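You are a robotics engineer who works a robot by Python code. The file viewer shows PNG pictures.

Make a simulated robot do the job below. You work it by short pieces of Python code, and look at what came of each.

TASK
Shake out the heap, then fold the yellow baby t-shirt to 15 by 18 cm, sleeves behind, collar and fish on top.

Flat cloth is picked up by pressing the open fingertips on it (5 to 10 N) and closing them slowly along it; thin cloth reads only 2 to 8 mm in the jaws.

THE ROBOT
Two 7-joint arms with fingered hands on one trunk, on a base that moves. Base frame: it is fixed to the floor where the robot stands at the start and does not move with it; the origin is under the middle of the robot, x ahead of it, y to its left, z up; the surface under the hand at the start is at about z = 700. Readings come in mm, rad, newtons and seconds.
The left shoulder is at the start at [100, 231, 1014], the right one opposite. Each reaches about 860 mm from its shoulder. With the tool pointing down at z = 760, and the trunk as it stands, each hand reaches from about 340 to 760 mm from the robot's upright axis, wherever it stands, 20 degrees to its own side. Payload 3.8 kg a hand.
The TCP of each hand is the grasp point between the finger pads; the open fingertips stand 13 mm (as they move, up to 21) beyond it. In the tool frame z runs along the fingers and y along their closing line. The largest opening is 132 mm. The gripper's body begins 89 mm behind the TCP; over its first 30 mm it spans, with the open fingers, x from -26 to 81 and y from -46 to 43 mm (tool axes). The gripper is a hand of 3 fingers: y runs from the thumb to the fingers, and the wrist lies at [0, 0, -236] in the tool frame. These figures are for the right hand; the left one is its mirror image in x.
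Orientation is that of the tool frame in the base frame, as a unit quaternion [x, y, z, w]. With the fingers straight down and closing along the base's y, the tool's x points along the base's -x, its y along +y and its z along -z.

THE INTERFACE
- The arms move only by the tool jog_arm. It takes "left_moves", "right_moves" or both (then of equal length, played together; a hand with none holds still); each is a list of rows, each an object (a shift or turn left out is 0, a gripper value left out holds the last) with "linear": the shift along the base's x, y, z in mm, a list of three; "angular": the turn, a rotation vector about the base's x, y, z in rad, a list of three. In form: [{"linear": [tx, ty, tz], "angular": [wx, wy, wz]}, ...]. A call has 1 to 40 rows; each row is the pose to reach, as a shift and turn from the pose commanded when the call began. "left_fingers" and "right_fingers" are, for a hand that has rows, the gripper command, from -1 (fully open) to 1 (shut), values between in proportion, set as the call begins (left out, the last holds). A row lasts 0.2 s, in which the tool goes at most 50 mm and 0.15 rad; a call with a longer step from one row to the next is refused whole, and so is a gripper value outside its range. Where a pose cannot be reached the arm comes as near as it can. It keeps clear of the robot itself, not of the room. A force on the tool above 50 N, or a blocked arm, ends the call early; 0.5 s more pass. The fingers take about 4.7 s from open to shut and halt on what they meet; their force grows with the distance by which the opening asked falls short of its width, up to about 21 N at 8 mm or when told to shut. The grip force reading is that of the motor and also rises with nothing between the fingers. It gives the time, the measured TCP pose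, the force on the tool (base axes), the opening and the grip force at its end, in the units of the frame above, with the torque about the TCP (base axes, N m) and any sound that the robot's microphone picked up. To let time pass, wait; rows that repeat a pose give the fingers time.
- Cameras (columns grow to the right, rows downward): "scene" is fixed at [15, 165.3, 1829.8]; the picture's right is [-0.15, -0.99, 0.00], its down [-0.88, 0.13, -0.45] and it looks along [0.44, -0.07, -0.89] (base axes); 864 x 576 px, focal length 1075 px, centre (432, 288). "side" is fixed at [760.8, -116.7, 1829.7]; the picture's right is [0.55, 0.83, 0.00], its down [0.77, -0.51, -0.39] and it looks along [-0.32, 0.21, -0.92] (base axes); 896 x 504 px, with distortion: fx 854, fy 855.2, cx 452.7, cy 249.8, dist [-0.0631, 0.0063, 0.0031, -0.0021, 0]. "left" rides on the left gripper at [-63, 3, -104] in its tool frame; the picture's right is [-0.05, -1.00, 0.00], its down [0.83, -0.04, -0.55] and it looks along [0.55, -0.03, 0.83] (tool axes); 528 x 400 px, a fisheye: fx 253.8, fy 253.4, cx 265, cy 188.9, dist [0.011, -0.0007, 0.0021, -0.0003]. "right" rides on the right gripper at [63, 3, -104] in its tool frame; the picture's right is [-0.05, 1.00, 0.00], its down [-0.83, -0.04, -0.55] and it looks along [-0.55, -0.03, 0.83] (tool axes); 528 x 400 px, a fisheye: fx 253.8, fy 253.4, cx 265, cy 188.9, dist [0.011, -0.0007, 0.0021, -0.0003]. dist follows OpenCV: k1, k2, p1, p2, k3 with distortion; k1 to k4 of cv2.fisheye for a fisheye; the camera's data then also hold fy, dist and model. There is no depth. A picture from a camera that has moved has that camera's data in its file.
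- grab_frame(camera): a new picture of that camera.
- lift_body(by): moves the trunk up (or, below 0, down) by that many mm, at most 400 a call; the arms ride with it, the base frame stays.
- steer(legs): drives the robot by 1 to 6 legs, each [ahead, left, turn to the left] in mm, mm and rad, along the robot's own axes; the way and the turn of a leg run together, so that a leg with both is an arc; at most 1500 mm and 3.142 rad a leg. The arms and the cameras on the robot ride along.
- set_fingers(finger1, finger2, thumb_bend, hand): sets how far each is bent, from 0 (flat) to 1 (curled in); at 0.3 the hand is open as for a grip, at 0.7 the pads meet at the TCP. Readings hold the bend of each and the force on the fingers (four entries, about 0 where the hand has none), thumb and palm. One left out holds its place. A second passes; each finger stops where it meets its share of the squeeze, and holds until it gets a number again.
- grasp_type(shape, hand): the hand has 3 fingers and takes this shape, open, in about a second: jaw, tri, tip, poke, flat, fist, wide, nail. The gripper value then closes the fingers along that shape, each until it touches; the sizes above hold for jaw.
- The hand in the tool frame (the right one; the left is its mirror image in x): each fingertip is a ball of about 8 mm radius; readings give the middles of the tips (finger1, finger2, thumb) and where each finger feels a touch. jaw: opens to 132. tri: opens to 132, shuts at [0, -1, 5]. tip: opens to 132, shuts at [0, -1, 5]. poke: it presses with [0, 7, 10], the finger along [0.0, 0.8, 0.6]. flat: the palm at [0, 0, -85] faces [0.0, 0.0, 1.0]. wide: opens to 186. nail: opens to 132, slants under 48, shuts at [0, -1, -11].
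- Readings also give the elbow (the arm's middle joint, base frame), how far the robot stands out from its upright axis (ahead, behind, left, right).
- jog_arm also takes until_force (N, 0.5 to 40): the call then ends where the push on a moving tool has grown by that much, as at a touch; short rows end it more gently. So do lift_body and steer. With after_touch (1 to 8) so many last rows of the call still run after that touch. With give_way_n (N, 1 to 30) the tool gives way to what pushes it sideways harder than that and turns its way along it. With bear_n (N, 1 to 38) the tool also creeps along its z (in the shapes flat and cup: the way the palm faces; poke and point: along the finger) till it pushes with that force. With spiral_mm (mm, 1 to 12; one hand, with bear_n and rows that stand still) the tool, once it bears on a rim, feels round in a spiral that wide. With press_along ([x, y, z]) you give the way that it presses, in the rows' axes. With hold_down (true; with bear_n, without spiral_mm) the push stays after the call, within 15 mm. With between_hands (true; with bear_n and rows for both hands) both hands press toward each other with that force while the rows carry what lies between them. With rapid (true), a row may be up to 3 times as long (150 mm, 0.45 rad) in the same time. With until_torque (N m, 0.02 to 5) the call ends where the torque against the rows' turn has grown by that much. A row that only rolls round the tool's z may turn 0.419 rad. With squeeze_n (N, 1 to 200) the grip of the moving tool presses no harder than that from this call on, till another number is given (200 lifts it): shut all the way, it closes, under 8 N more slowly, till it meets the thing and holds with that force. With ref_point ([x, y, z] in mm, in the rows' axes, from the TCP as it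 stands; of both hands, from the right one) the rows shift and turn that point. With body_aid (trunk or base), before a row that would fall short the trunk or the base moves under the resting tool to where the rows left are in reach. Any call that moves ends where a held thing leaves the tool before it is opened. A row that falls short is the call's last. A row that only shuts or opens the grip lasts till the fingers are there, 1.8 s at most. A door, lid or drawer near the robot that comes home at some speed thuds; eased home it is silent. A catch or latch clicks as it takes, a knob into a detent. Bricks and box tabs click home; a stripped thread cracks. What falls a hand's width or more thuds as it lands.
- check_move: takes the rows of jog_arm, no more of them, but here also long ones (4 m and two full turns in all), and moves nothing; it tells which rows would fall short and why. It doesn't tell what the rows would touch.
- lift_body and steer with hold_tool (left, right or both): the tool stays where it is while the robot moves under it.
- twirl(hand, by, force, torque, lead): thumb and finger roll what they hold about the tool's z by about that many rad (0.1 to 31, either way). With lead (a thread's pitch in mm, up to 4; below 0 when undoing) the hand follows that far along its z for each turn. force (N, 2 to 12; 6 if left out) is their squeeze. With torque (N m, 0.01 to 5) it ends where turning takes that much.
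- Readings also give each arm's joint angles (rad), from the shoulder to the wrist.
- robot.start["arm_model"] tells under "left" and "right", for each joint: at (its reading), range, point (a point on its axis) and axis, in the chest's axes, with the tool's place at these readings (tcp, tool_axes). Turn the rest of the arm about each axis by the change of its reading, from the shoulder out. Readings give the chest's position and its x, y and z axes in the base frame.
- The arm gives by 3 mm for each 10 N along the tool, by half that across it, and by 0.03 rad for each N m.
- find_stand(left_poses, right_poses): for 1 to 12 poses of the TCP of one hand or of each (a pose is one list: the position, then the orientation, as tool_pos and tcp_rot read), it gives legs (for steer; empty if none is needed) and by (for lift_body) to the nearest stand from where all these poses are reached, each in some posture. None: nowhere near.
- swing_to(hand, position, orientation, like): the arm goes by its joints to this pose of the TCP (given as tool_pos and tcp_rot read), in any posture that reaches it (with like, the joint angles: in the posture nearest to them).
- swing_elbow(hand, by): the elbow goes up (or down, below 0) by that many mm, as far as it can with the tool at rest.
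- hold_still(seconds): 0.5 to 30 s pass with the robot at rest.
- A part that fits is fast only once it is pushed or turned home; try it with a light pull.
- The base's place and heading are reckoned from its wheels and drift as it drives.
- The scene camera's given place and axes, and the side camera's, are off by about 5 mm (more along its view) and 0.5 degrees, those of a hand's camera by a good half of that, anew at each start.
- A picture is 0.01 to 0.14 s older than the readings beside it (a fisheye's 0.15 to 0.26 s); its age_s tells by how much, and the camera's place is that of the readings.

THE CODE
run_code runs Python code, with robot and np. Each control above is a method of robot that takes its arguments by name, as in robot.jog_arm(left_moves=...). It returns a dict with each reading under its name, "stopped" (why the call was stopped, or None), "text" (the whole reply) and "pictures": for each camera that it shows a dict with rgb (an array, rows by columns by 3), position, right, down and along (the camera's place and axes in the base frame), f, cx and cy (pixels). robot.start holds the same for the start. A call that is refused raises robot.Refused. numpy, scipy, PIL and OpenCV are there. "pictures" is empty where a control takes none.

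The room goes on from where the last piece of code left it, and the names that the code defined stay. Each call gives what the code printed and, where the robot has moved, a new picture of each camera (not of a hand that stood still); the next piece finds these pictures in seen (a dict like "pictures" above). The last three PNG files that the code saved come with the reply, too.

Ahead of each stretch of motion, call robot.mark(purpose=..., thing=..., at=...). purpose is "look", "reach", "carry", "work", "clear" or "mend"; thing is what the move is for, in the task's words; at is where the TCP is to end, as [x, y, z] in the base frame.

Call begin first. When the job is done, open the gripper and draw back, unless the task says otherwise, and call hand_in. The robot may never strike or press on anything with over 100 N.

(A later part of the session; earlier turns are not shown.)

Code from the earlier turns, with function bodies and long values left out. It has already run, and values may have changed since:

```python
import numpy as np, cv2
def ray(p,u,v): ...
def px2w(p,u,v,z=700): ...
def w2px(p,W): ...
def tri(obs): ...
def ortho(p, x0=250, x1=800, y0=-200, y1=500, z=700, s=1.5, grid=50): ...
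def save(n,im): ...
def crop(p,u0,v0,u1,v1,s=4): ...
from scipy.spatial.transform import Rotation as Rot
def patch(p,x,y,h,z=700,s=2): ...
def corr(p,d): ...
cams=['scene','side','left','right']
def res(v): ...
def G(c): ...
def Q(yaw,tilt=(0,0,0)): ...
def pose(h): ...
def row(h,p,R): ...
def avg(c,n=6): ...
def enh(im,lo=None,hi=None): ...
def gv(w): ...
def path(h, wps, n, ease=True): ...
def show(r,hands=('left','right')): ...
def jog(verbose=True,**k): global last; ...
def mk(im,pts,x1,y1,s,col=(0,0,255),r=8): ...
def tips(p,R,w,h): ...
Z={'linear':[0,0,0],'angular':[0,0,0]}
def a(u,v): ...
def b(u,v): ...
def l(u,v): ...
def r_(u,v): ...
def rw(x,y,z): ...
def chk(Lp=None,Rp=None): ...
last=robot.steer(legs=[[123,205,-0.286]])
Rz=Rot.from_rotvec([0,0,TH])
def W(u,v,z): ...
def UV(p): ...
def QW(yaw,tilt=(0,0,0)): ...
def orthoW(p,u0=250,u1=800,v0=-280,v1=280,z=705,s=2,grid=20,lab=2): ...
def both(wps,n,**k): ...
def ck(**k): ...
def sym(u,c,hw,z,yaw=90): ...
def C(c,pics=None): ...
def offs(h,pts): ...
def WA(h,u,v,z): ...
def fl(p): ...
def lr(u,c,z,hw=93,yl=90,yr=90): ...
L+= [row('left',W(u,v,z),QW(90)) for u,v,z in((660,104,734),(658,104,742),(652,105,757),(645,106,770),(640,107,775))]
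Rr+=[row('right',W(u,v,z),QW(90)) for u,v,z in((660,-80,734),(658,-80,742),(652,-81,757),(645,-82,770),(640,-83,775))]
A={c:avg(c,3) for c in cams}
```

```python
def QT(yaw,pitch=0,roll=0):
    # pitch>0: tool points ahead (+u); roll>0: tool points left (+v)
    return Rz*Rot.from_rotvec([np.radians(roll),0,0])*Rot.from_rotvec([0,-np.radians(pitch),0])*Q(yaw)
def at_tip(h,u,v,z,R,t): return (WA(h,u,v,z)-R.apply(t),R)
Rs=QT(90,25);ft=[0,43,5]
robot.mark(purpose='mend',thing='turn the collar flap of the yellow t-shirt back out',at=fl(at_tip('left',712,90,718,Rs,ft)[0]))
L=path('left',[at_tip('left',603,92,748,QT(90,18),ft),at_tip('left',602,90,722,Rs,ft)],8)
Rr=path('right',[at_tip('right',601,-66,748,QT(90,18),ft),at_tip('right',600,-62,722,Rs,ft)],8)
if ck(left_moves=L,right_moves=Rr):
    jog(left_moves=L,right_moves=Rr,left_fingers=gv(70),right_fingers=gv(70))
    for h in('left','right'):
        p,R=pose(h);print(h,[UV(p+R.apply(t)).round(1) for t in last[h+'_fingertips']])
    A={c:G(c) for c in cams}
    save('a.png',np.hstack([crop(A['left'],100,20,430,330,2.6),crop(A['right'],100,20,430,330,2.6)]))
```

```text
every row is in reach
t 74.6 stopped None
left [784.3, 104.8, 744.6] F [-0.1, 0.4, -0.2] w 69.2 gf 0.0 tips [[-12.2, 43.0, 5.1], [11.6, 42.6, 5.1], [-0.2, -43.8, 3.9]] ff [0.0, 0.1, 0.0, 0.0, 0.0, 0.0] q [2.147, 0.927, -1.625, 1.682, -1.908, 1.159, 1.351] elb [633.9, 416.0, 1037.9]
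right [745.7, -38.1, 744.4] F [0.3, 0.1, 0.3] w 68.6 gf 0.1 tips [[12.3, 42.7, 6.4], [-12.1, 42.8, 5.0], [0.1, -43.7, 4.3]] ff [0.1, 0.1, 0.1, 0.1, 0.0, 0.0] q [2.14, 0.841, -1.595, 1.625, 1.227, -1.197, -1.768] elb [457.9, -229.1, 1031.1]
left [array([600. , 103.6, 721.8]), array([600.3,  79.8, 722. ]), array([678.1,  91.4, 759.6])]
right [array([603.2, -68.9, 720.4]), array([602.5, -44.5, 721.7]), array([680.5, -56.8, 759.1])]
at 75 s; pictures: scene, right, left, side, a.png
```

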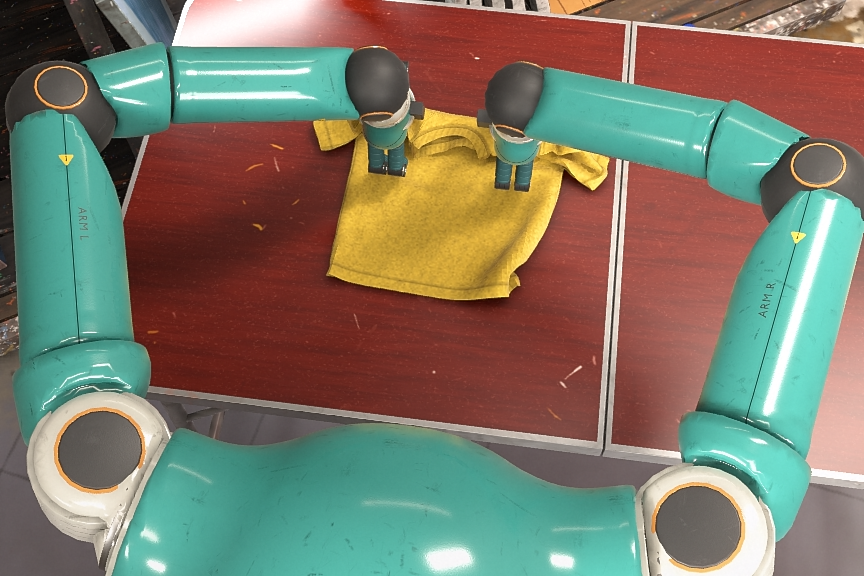

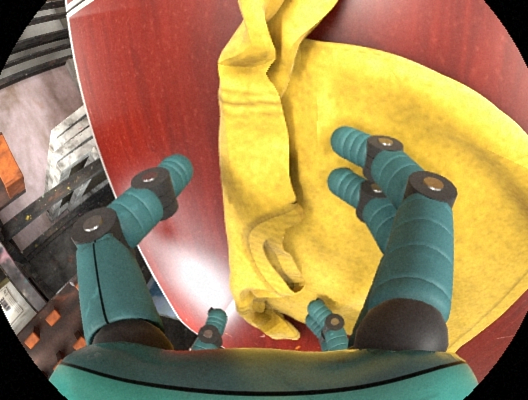

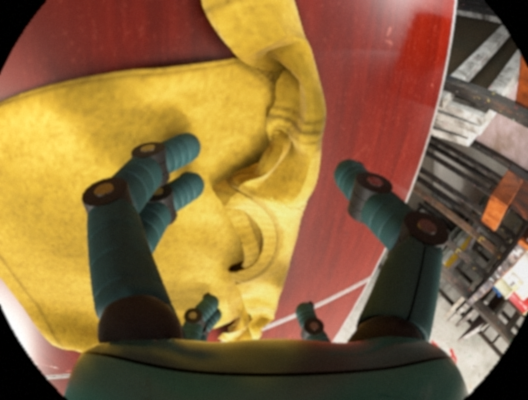

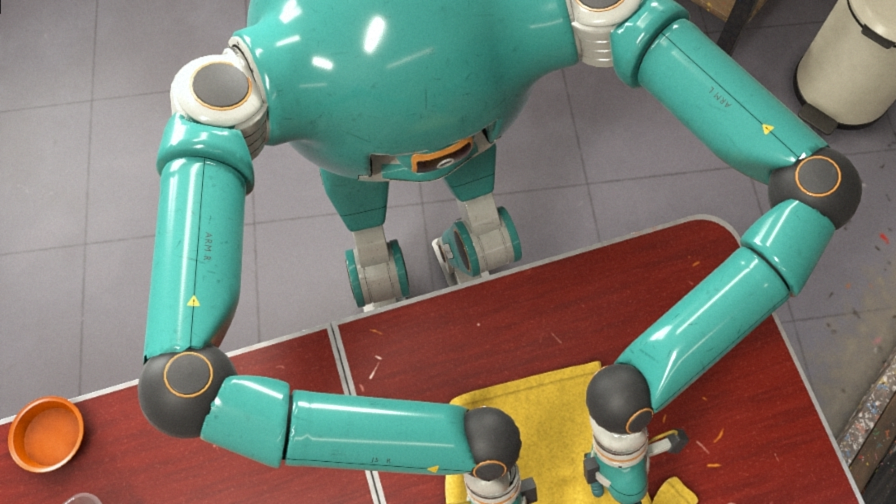

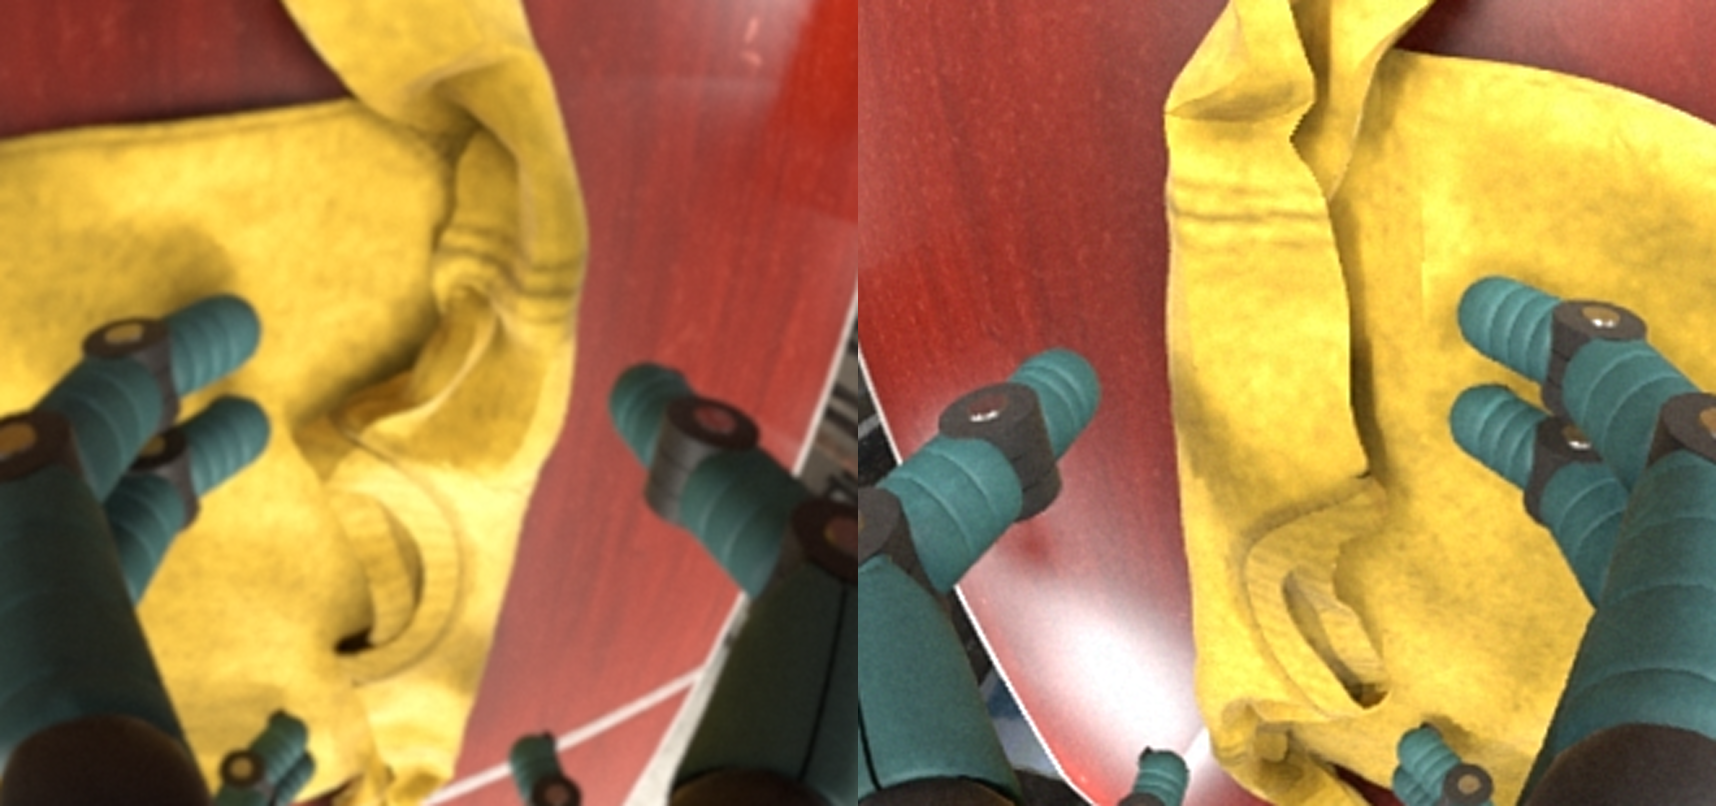

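```python
r=robot.grab_frame(camera='scene');print({k:r[k] for k in r if k in('t','left_tool_pos','right_tool_pos')}, last['t'],last['left_tool_pos'],last['right_tool_pos'])
A={c:G(c) for c in cams}
for z in(712,722):
    save(f'o{z}.png',np.hstack([orthoW(A['left'],570,720,0,200,s=4,z=z),orthoW(A['right'],570,720,-170,30,s=4,z=z)]))
save('a.png',A['scene']['rgb'])
```

```text
{} 74.6 [784.3, 104.8, 744.6] [745.7, -38.1, 744.4]
at 75 s; pictures: o712.png, o722.png, a.png
```

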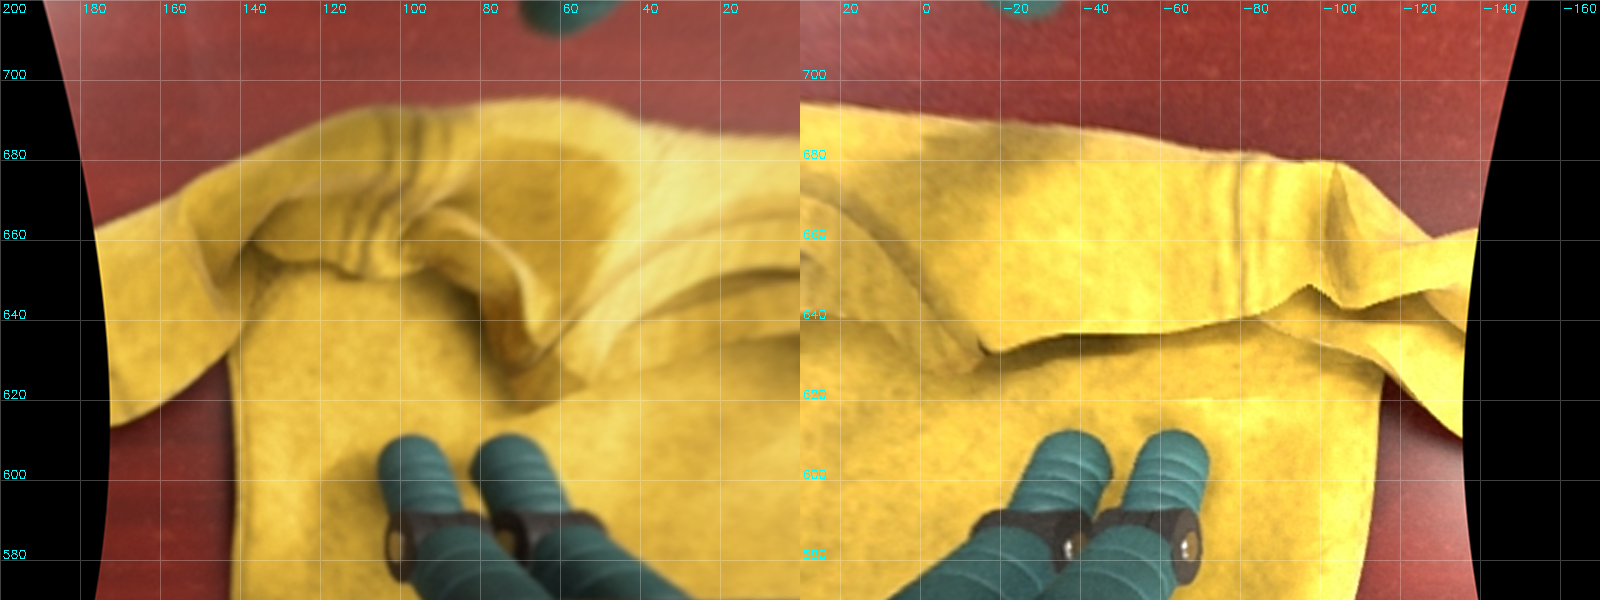

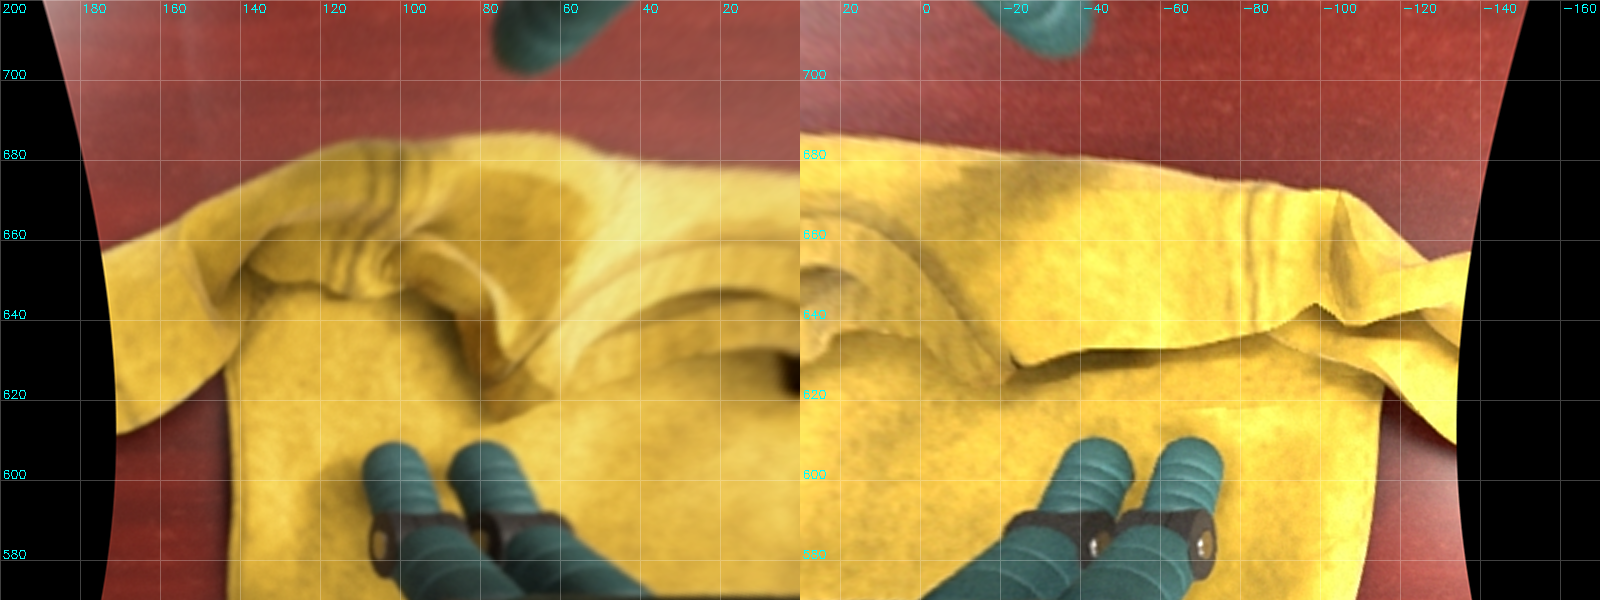

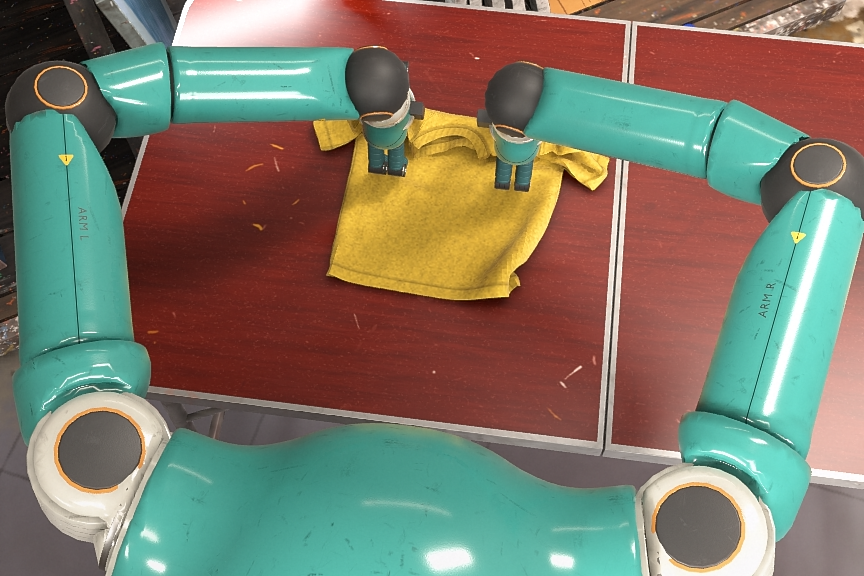

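```python
L=path('left',[at_tip('left',u,v,z,Rs,ft) for u,v,z in((610,91,716.5),(645,91,716.5),(662,91,725),(679,91,733))],12)
Rr=path('right',[at_tip('right',u,v,z,Rs,ft) for u,v,z in((610,-62,717),(641,-62,717),(656,-62,726),(673,-62,735))],12)
if ck(left_moves=L,right_moves=Rr):
    jog(left_moves=L,right_moves=Rr)
    A={c:G(c) for c in cams}
    save('a.png',np.hstack([crop(A['left'],60,0,430,330,2.4),crop(A['right'],100,0,470,330,2.4)]))
    save('b.png',orthoW(A['scene'],400,780,-210,230,s=2.5,grid=40))
```

```text
every row is in reach
t 77.4 stopped None
left [858.2, 84.5, 756.1] F [0.0, 0.4, -0.3] w 69.2 gf 0.1 tips [[-12.2, 43.0, 5.1], [11.6, 42.6, 5.1], [-0.2, -43.8, 3.9]] ff [0.1, 0.0, 0.1, 0.1, 0.1, 0.1] q [2.136, 0.801, -1.58, 1.304, -1.805, 1.127, 1.07] elb [634.9, 376.9, 1027.1]
right [815.0, -57.8, 757.8] F [0.1, -0.1, -0.1] w 68.9 gf 0.0 tips [[12.3, 42.7, 6.4], [-12.1, 42.8, 5.0], [0.1, -43.7, 4.3]] ff [0.1, 0.1, 0.0, 0.1, 0.1, 0.0] q [2.136, 0.723, -1.548, 1.253, 1.323, -1.171, -2.047] elb [477.1, -196.1, 1022.0]
at 78 s; pictures: scene, right, left, side, a.png, b.png
```

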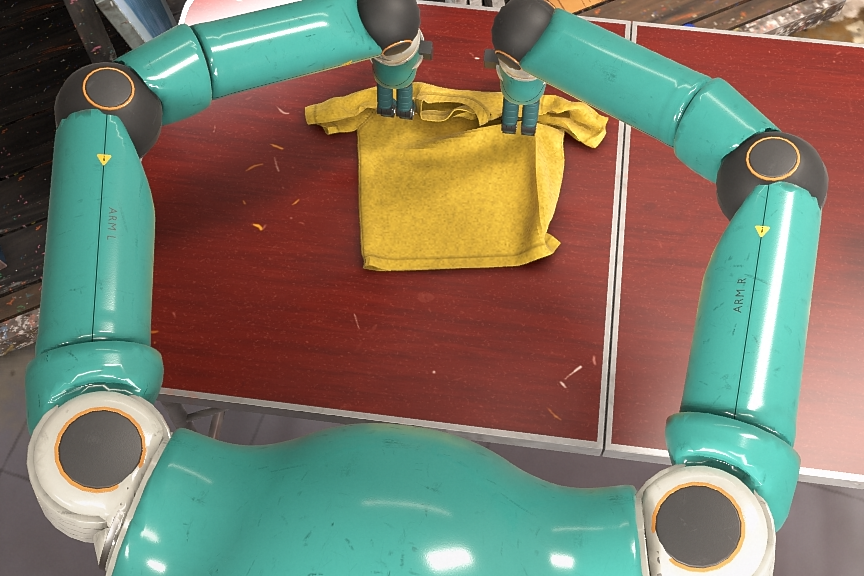

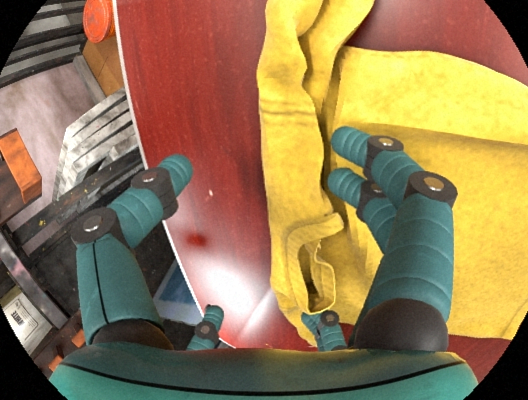

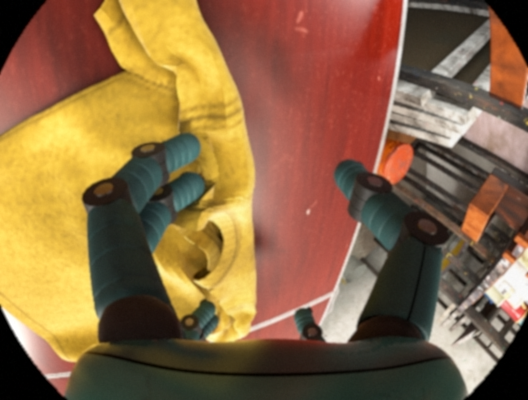

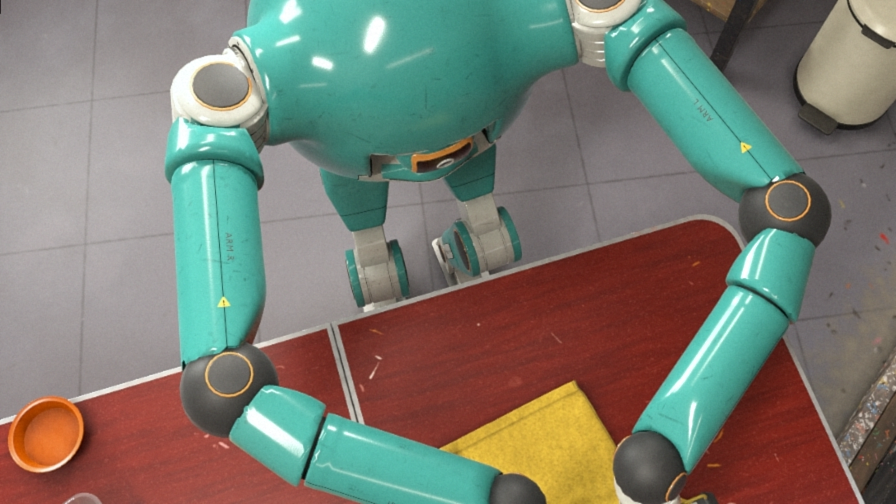

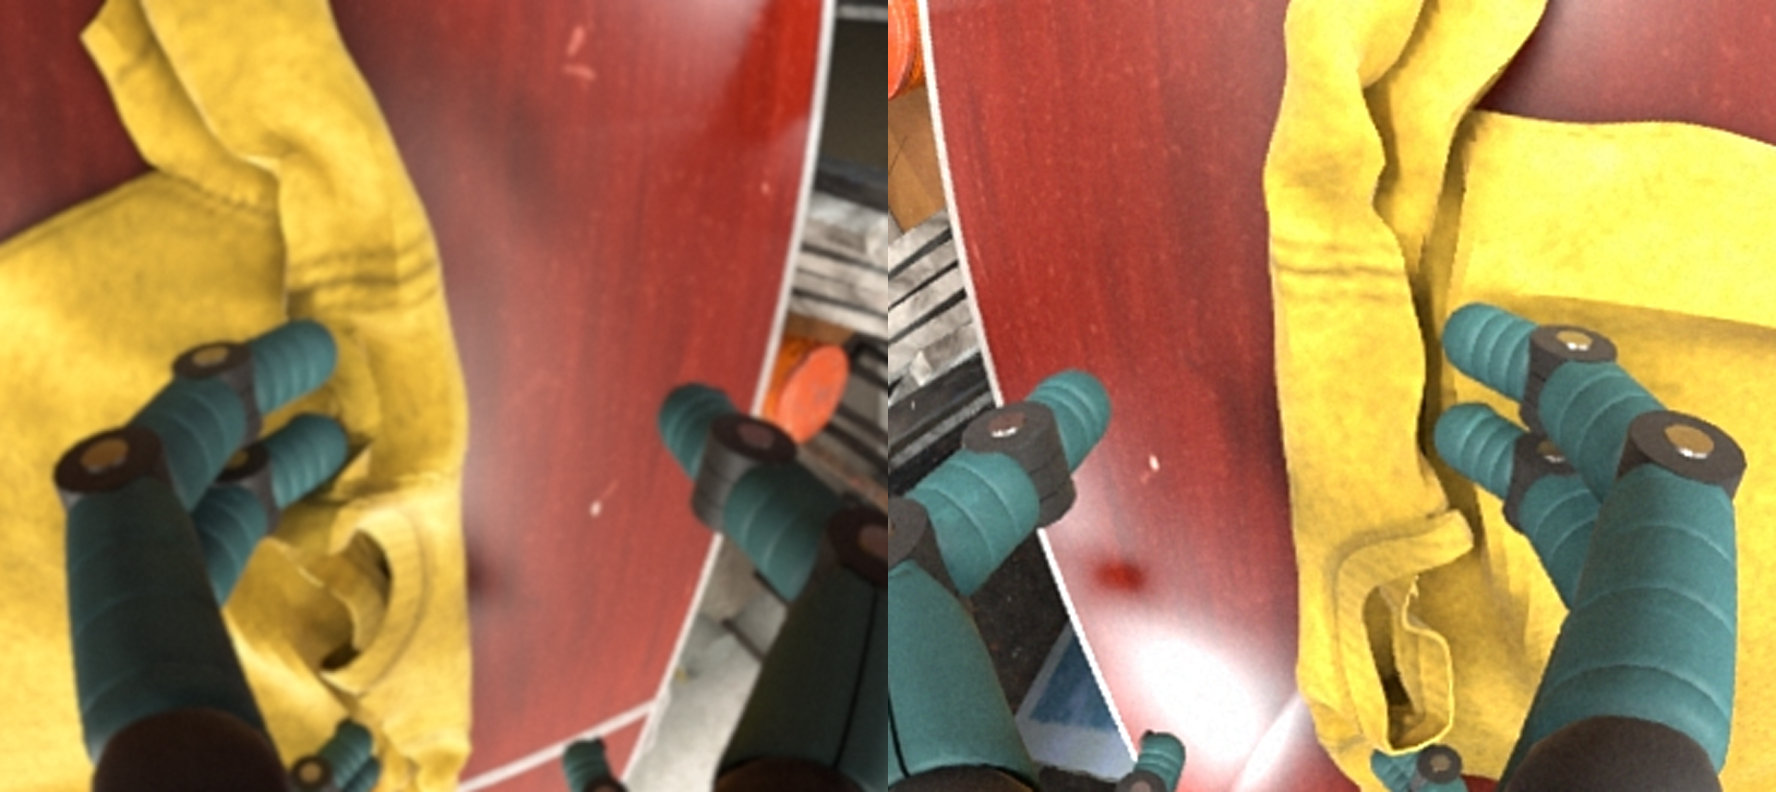

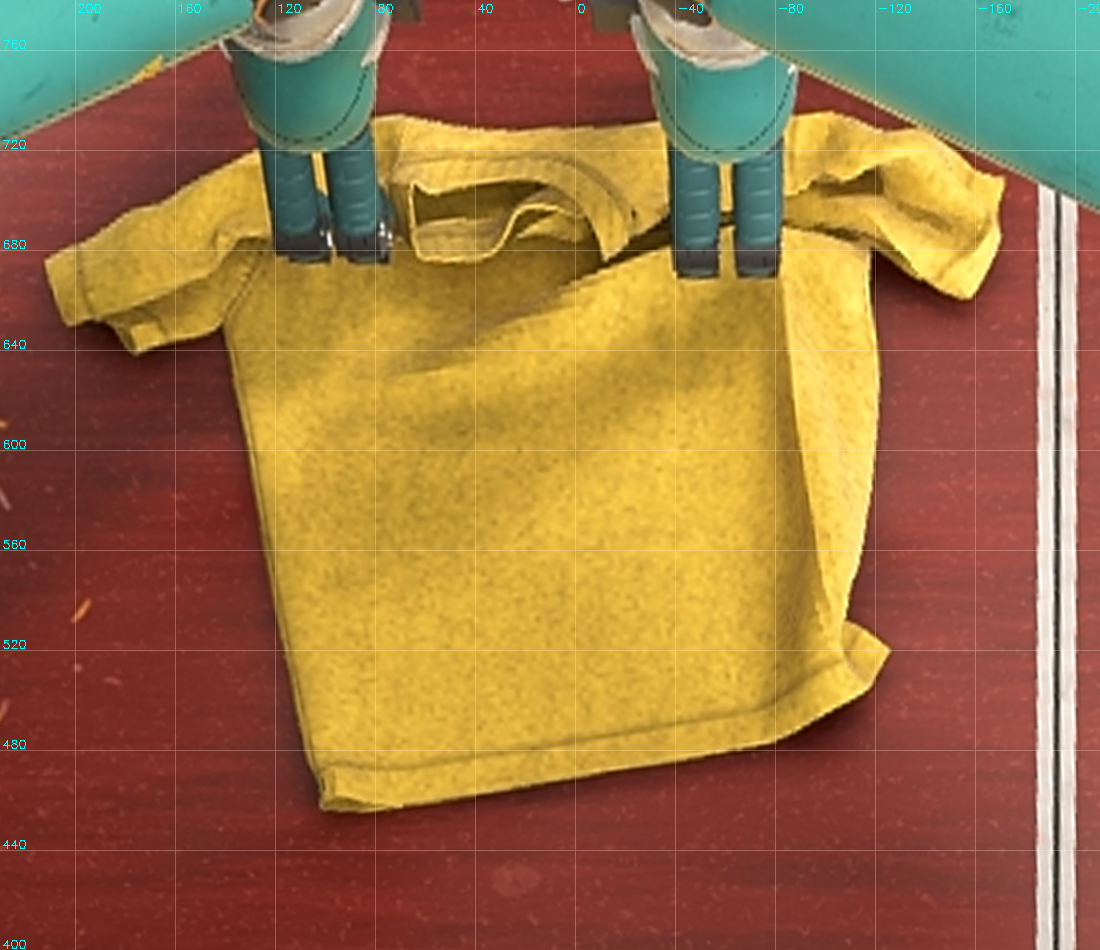

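```python
robot.mark(purpose='mend',thing='take the hem corners of the yellow t-shirt to let the collar flap fall open',at=fl(WA('left',484,86,719)))
L=path('left',[(W(680,95,785),QT(90,22)),(WA('left',560,90,790),QT(96,8)),(WA('left',484,87,762),QW(100))],13)
Rr=path('right',[(W(678,-62,785),QT(90,22)),(WA('right',580,-85,792),QT(100,8)),(WA('right',515,-98,766),QW(112))],13)
if ck(left_moves=L,right_moves=Rr):
    jog(left_moves=L,right_moves=Rr,left_fingers=gv(30),right_fingers=gv(30))
    A={c:avg(c,2) for c in cams}
    save('a.png',np.hstack([orthoW(A['left'],430,570,20,160,s=6,z=708),orthoW(A['right'],450,590,-160,-20,s=6,z=708)]))
    save('b.png',np.hstack([crop(A['left'],130,40,400,290,3),crop(A['right'],130,40,400,290,3)]))
```

```text
every row is in reach
t 80.7 stopped None
left [633.5, 145.0, 762.1] F [-0.2, 0.1, 0.1] w 30.0 gf 0.1 tips [[-11.8, 22.5, 5.4], [12.0, 22.9, 5.6], [-0.5, -24.0, 3.8]] ff [0.0, 0.0, 0.1, 0.1, 0.0, 0.0] q [2.176, 1.004, -1.536, 1.922, -1.459, 1.377, 1.552] elb [629.1, 437.9, 1054.0]
right [618.7, -38.3, 765.7] F [0.3, -0.2, 0.2] w 29.5 gf 0.2 tips [[12.3, 23.0, 4.7], [-11.9, 22.7, 5.8], [-0.4, -24.0, 3.3]] ff [0.0, 0.0, 0.0, 0.1, 0.0, 0.0] q [2.142, 0.995, -1.491, 1.791, 1.684, -1.412, -2.264] elb [429.0, -267.1, 1044.9]
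at 81 s; pictures: scene, right, left, side, a.png, b.png
```

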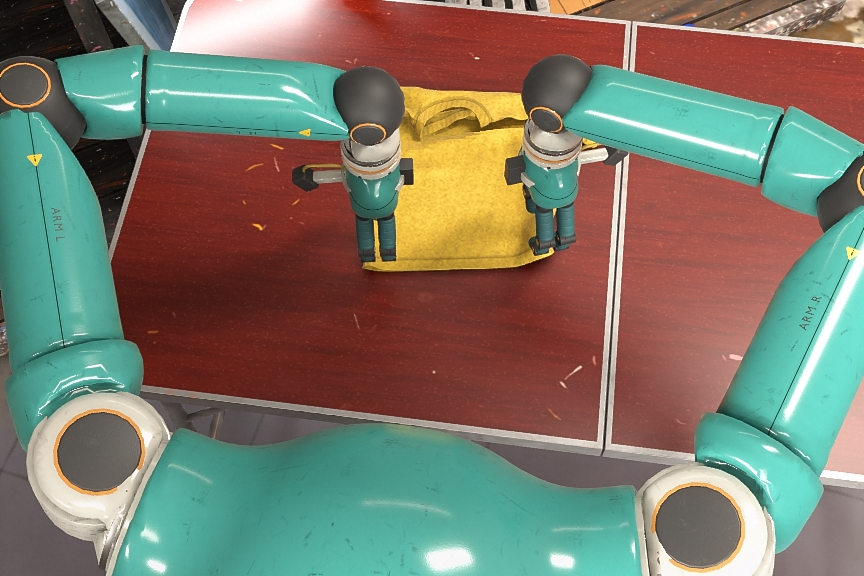

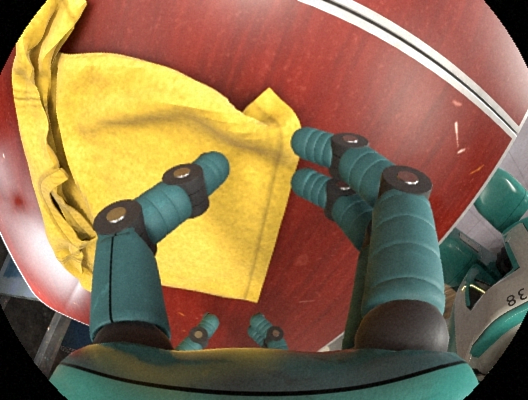

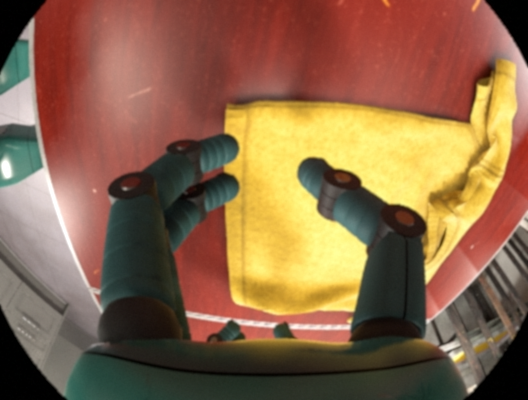

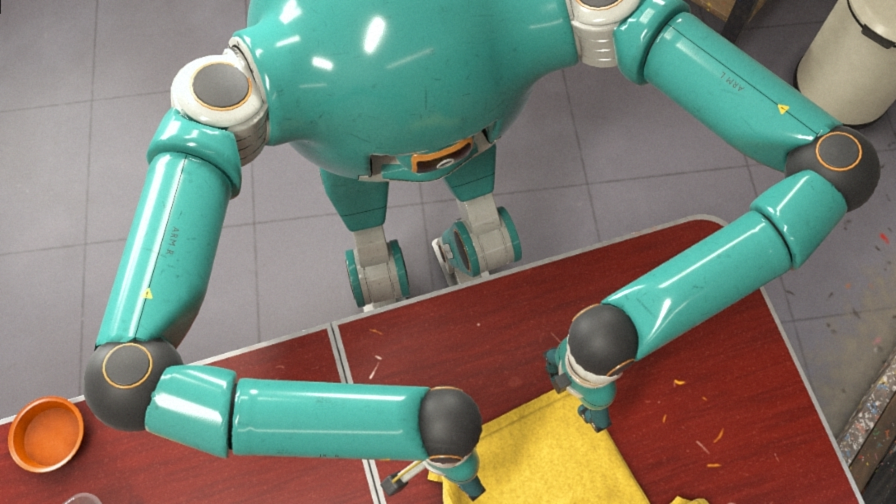

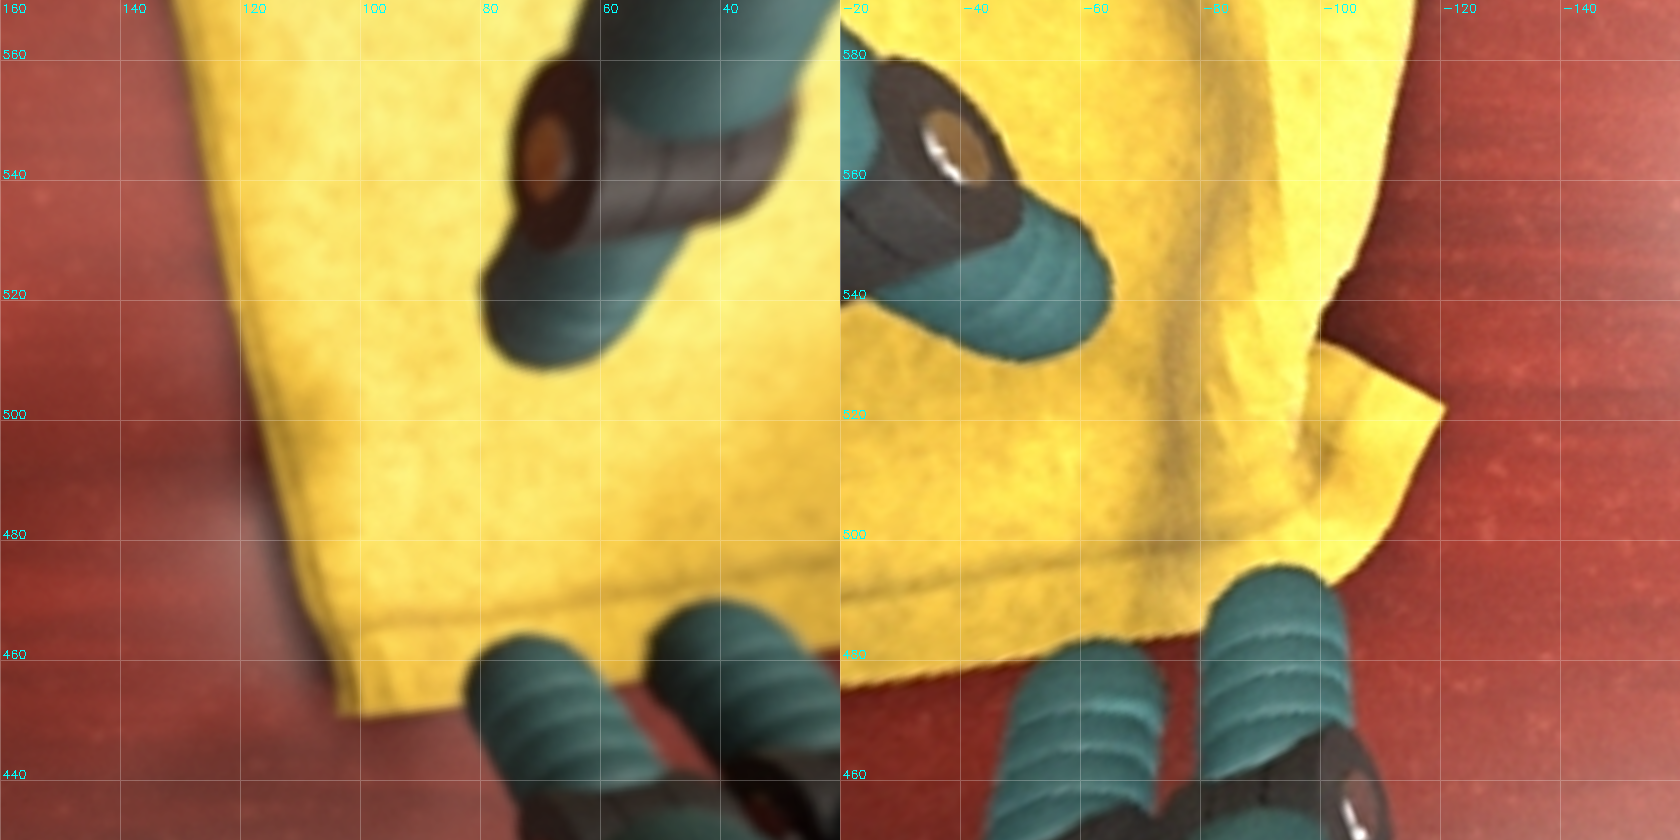

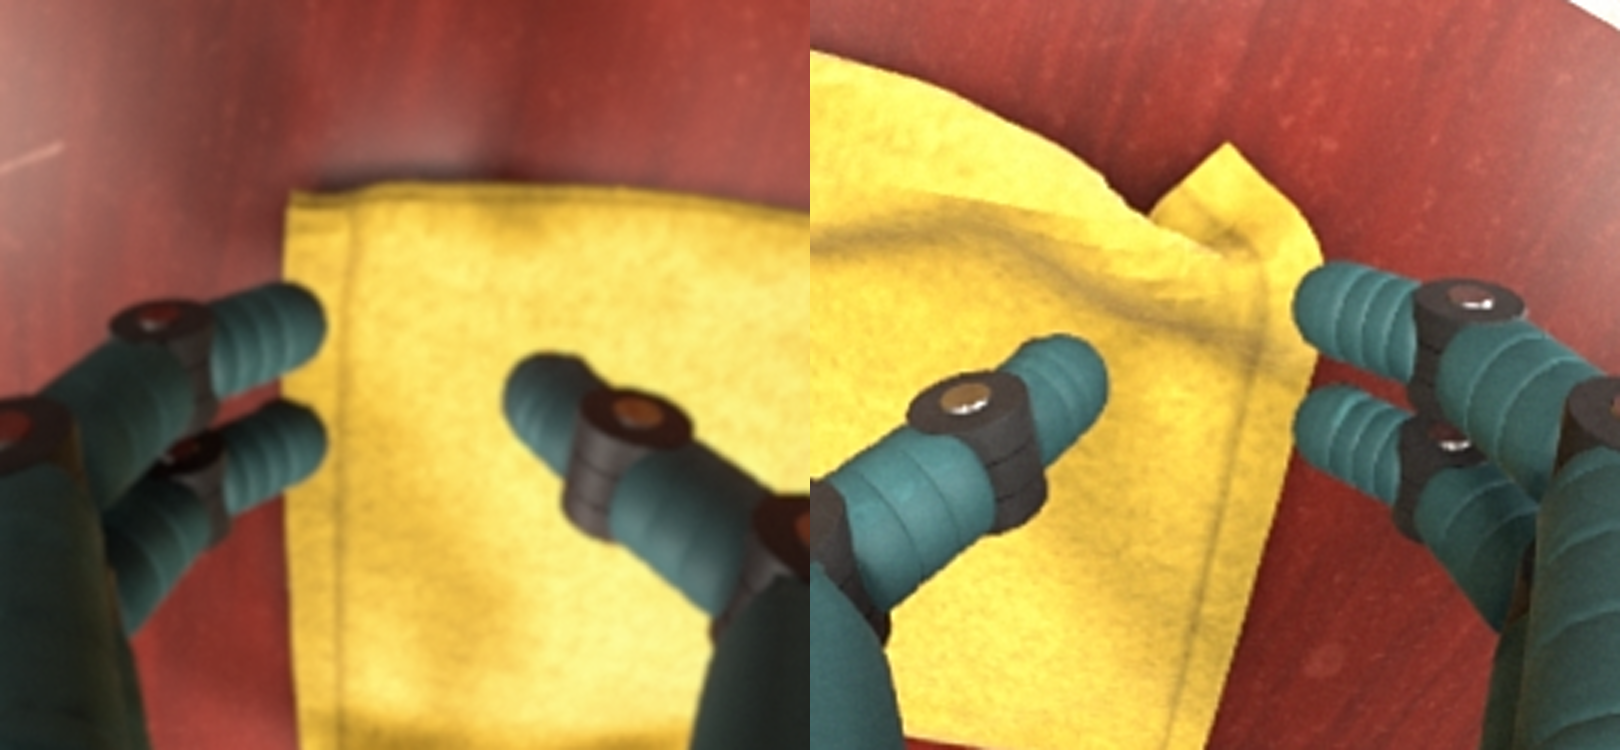

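```python
jog(left_moves=path('left',[(W(477.5,88,723),QW(98))],4),right_moves=path('right',[(W(513,-85,724),QW(107))],4))
jog(left_moves=[Z]*4,right_moves=[Z]*4,bear_n=7)
jog(left_moves=[Z]*6,right_moves=[Z]*6,bear_n=7,left_fingers=1,right_fingers=1)
A={c:G(c) for c in('left','right')}
save('a.png',np.hstack([crop(A['left'],130,20,400,290,3),crop(A['right'],130,20,400,290,3)]))
```

```text
t 82.0 stopped None
left [630.3, 145.2, 722.7] F [-0.1, 0.2, 0.0] w 30.0 gf 0.1 tips [[-11.8, 22.5, 5.4], [12.0, 22.9, 5.6], [-0.5, -24.0, 3.8]] ff [0.0, 0.1, 0.0, 0.1, 0.0, 0.0] q [2.103, 0.981, -1.566, 1.922, -1.538, 1.316, 1.536] elb [632.0, 436.0, 1032.0]
right [616.5, -30.6, 724.4] F [0.2, 0.0, 0.4] w 29.5 gf 0.0 tips [[12.3, 23.0, 4.7], [-11.9, 22.7, 5.8], [-0.4, -24.0, 3.3]] ff [0.0, 0.1, 0.0, 0.0, 0.0, 0.0] q [2.089, 0.953, -1.541, 1.785, 1.621, -1.34, -2.161] elb [437.0, -260.0, 1027.0]
t 83.3 stopped None
left [630.9, 145.0, 719.0] F [0.1, 1.2, 7.3] w 30.6 gf 0.1 tips [[-11.8, 22.5, 5.4], [12.0, 22.9, 5.6], [0.4, -22.4, 3.1]] ff [0.0, 0.1, 0.0, 0.0, 0.0, 0.0] q [2.096, 0.977, -1.569, 1.92, -1.552, 1.309, 1.539] elb [632.0, 435.1, 1030.1]
right [616.9, -30.6, 719.9] F [0.0, -0.9, 6.8] w 30.4 gf 0.0 tips [[12.3, 23.0, 4.7], [-11.6, 23.2, 5.2], [-0.4, -24.0, 3.3]] ff [0.1, 0.1, 0.1, 0.0, 0.0, 0.1] q [2.079, 0.949, -1.541, 1.782, 1.611, -1.333, -2.162] elb [437.0, -260.0, 1024.1]
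t 87.0 stopped None
left [630.6, 144.5, 718.9] F [-0.1, -0.8, 5.9] w 0.0 gf 21.1 tips [[-11.3, 2.0, 6.3], [11.5, 3.5, 4.0], [0.5, -10.5, 4.3]] ff [0.0, 0.0, 0.0, 0.0, 0.0, 0.0] q [2.094, 0.976, -1.567, 1.92, -1.552, 1.309, 1.538] elb [632.0, 435.1, 1030.1]
right [616.6, -30.8, 720.9] F [0.0, 0.9, 6.0] w 0.0 gf 21.0 tips [[11.6, 4.5, 6.3], [-12.3, 5.3, 4.6], [0.5, -12.0, 4.5]] ff [0.0, 0.0, 0.0, 0.1, 0.1, 0.1] q [2.079, 0.951, -1.539, 1.784, 1.611, -1.335, -2.162] elb [436.9, -260.9, 1024.1]
at 87 s; pictures: scene, right, left, side, a.png
```

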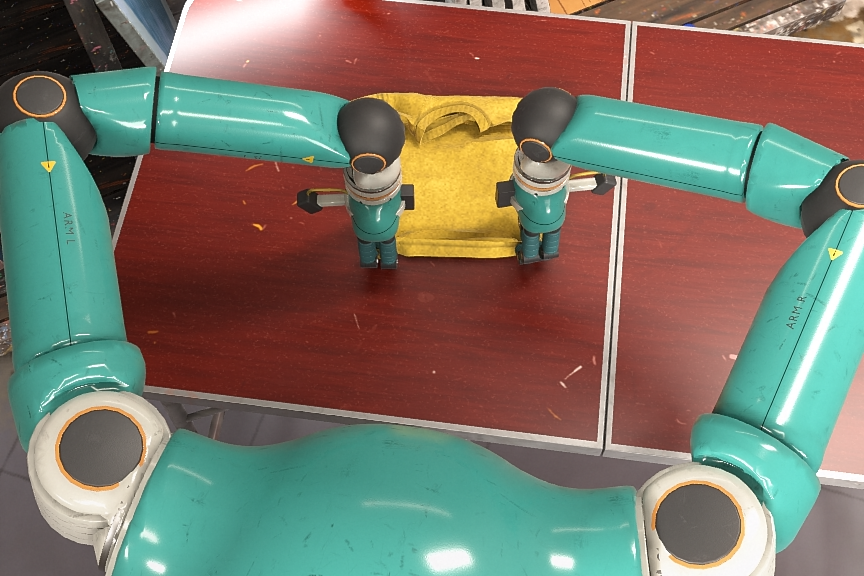

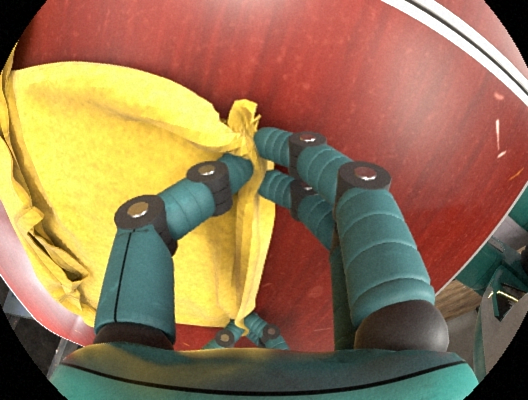

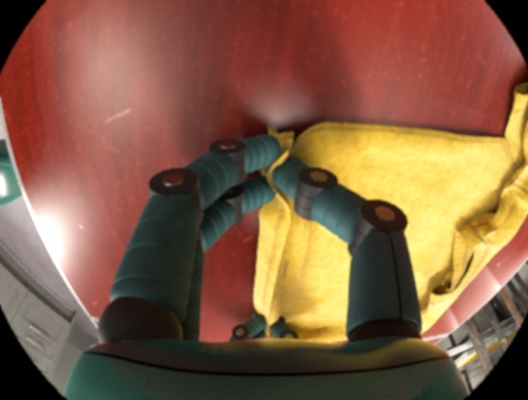

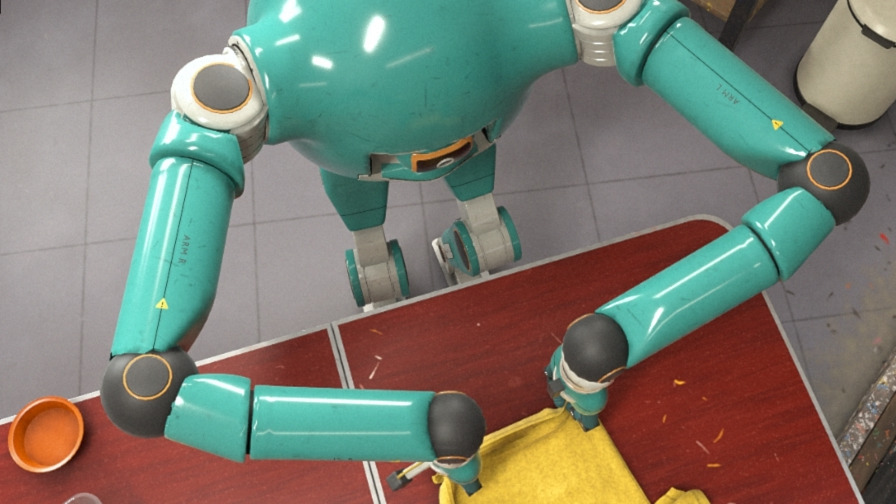

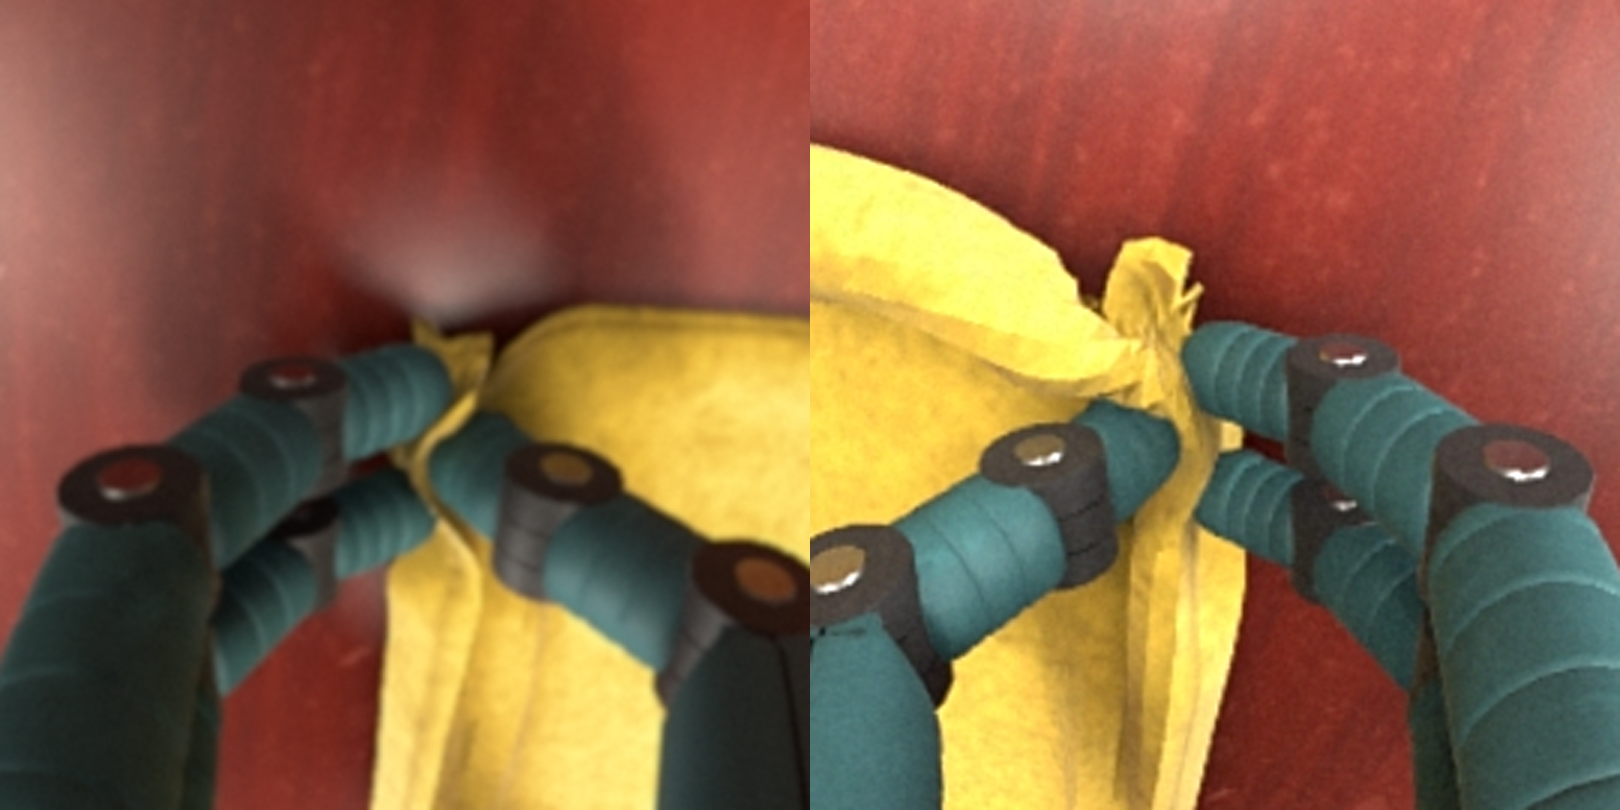

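```python
L=path('left',[(W(482,89,760),QW(97)),(W(540,95,900),QW(92)),(W(590,98,1035),QW(90))],15)
Rr=path('right',[(W(513,-84,760),QW(105)),(W(550,-81,900),QW(96)),(W(590,-78,1035),QW(90))],15)
if ck(left_moves=L,right_moves=Rr): 
    jog(left_moves=L+[L[-1]]*2,right_moves=Rr+[Rr[-1]]*2)
    A={c:G(c) for c in cams}
    save('a.png',crop(A['scene'],240,0,660,220,3.5))
    save('b.png',np.hstack([crop(A['left'],100,0,430,350,2.6),crop(A['right'],100,0,430,350,2.6)]))
```

```text
every row is in reach
t 90.5 stopped None
left [741.0, 124.6, 1031.7] F [-0.1, 0.0, -0.4] w 0.0 gf 21.1 tips [[-11.3, 2.0, 6.3], [11.8, 2.1, 4.4], [0.5, -10.5, 4.3]] ff [0.0, 0.1, 0.1, 0.0, 0.0, 0.0] q [2.555, 0.81, -1.377, 1.04, -1.232, 1.923, 0.85] elb [598.0, 360.9, 1157.1]
right [692.1, -45.0, 1031.8] F [0.1, -0.1, 0.0] w 0.0 gf 21.0 tips [[11.6, 4.4, 6.0], [-12.3, 5.3, 4.6], [0.5, -12.0, 4.5]] ff [0.1, 0.0, 0.0, 0.1, 0.0, 0.1] q [2.557, 0.771, -1.368, 1.014, 1.902, -1.923, -2.271] elb [447.0, -174.1, 1157.0]
at 91 s; pictures: scene, right, left, side, a.png, b.png
```

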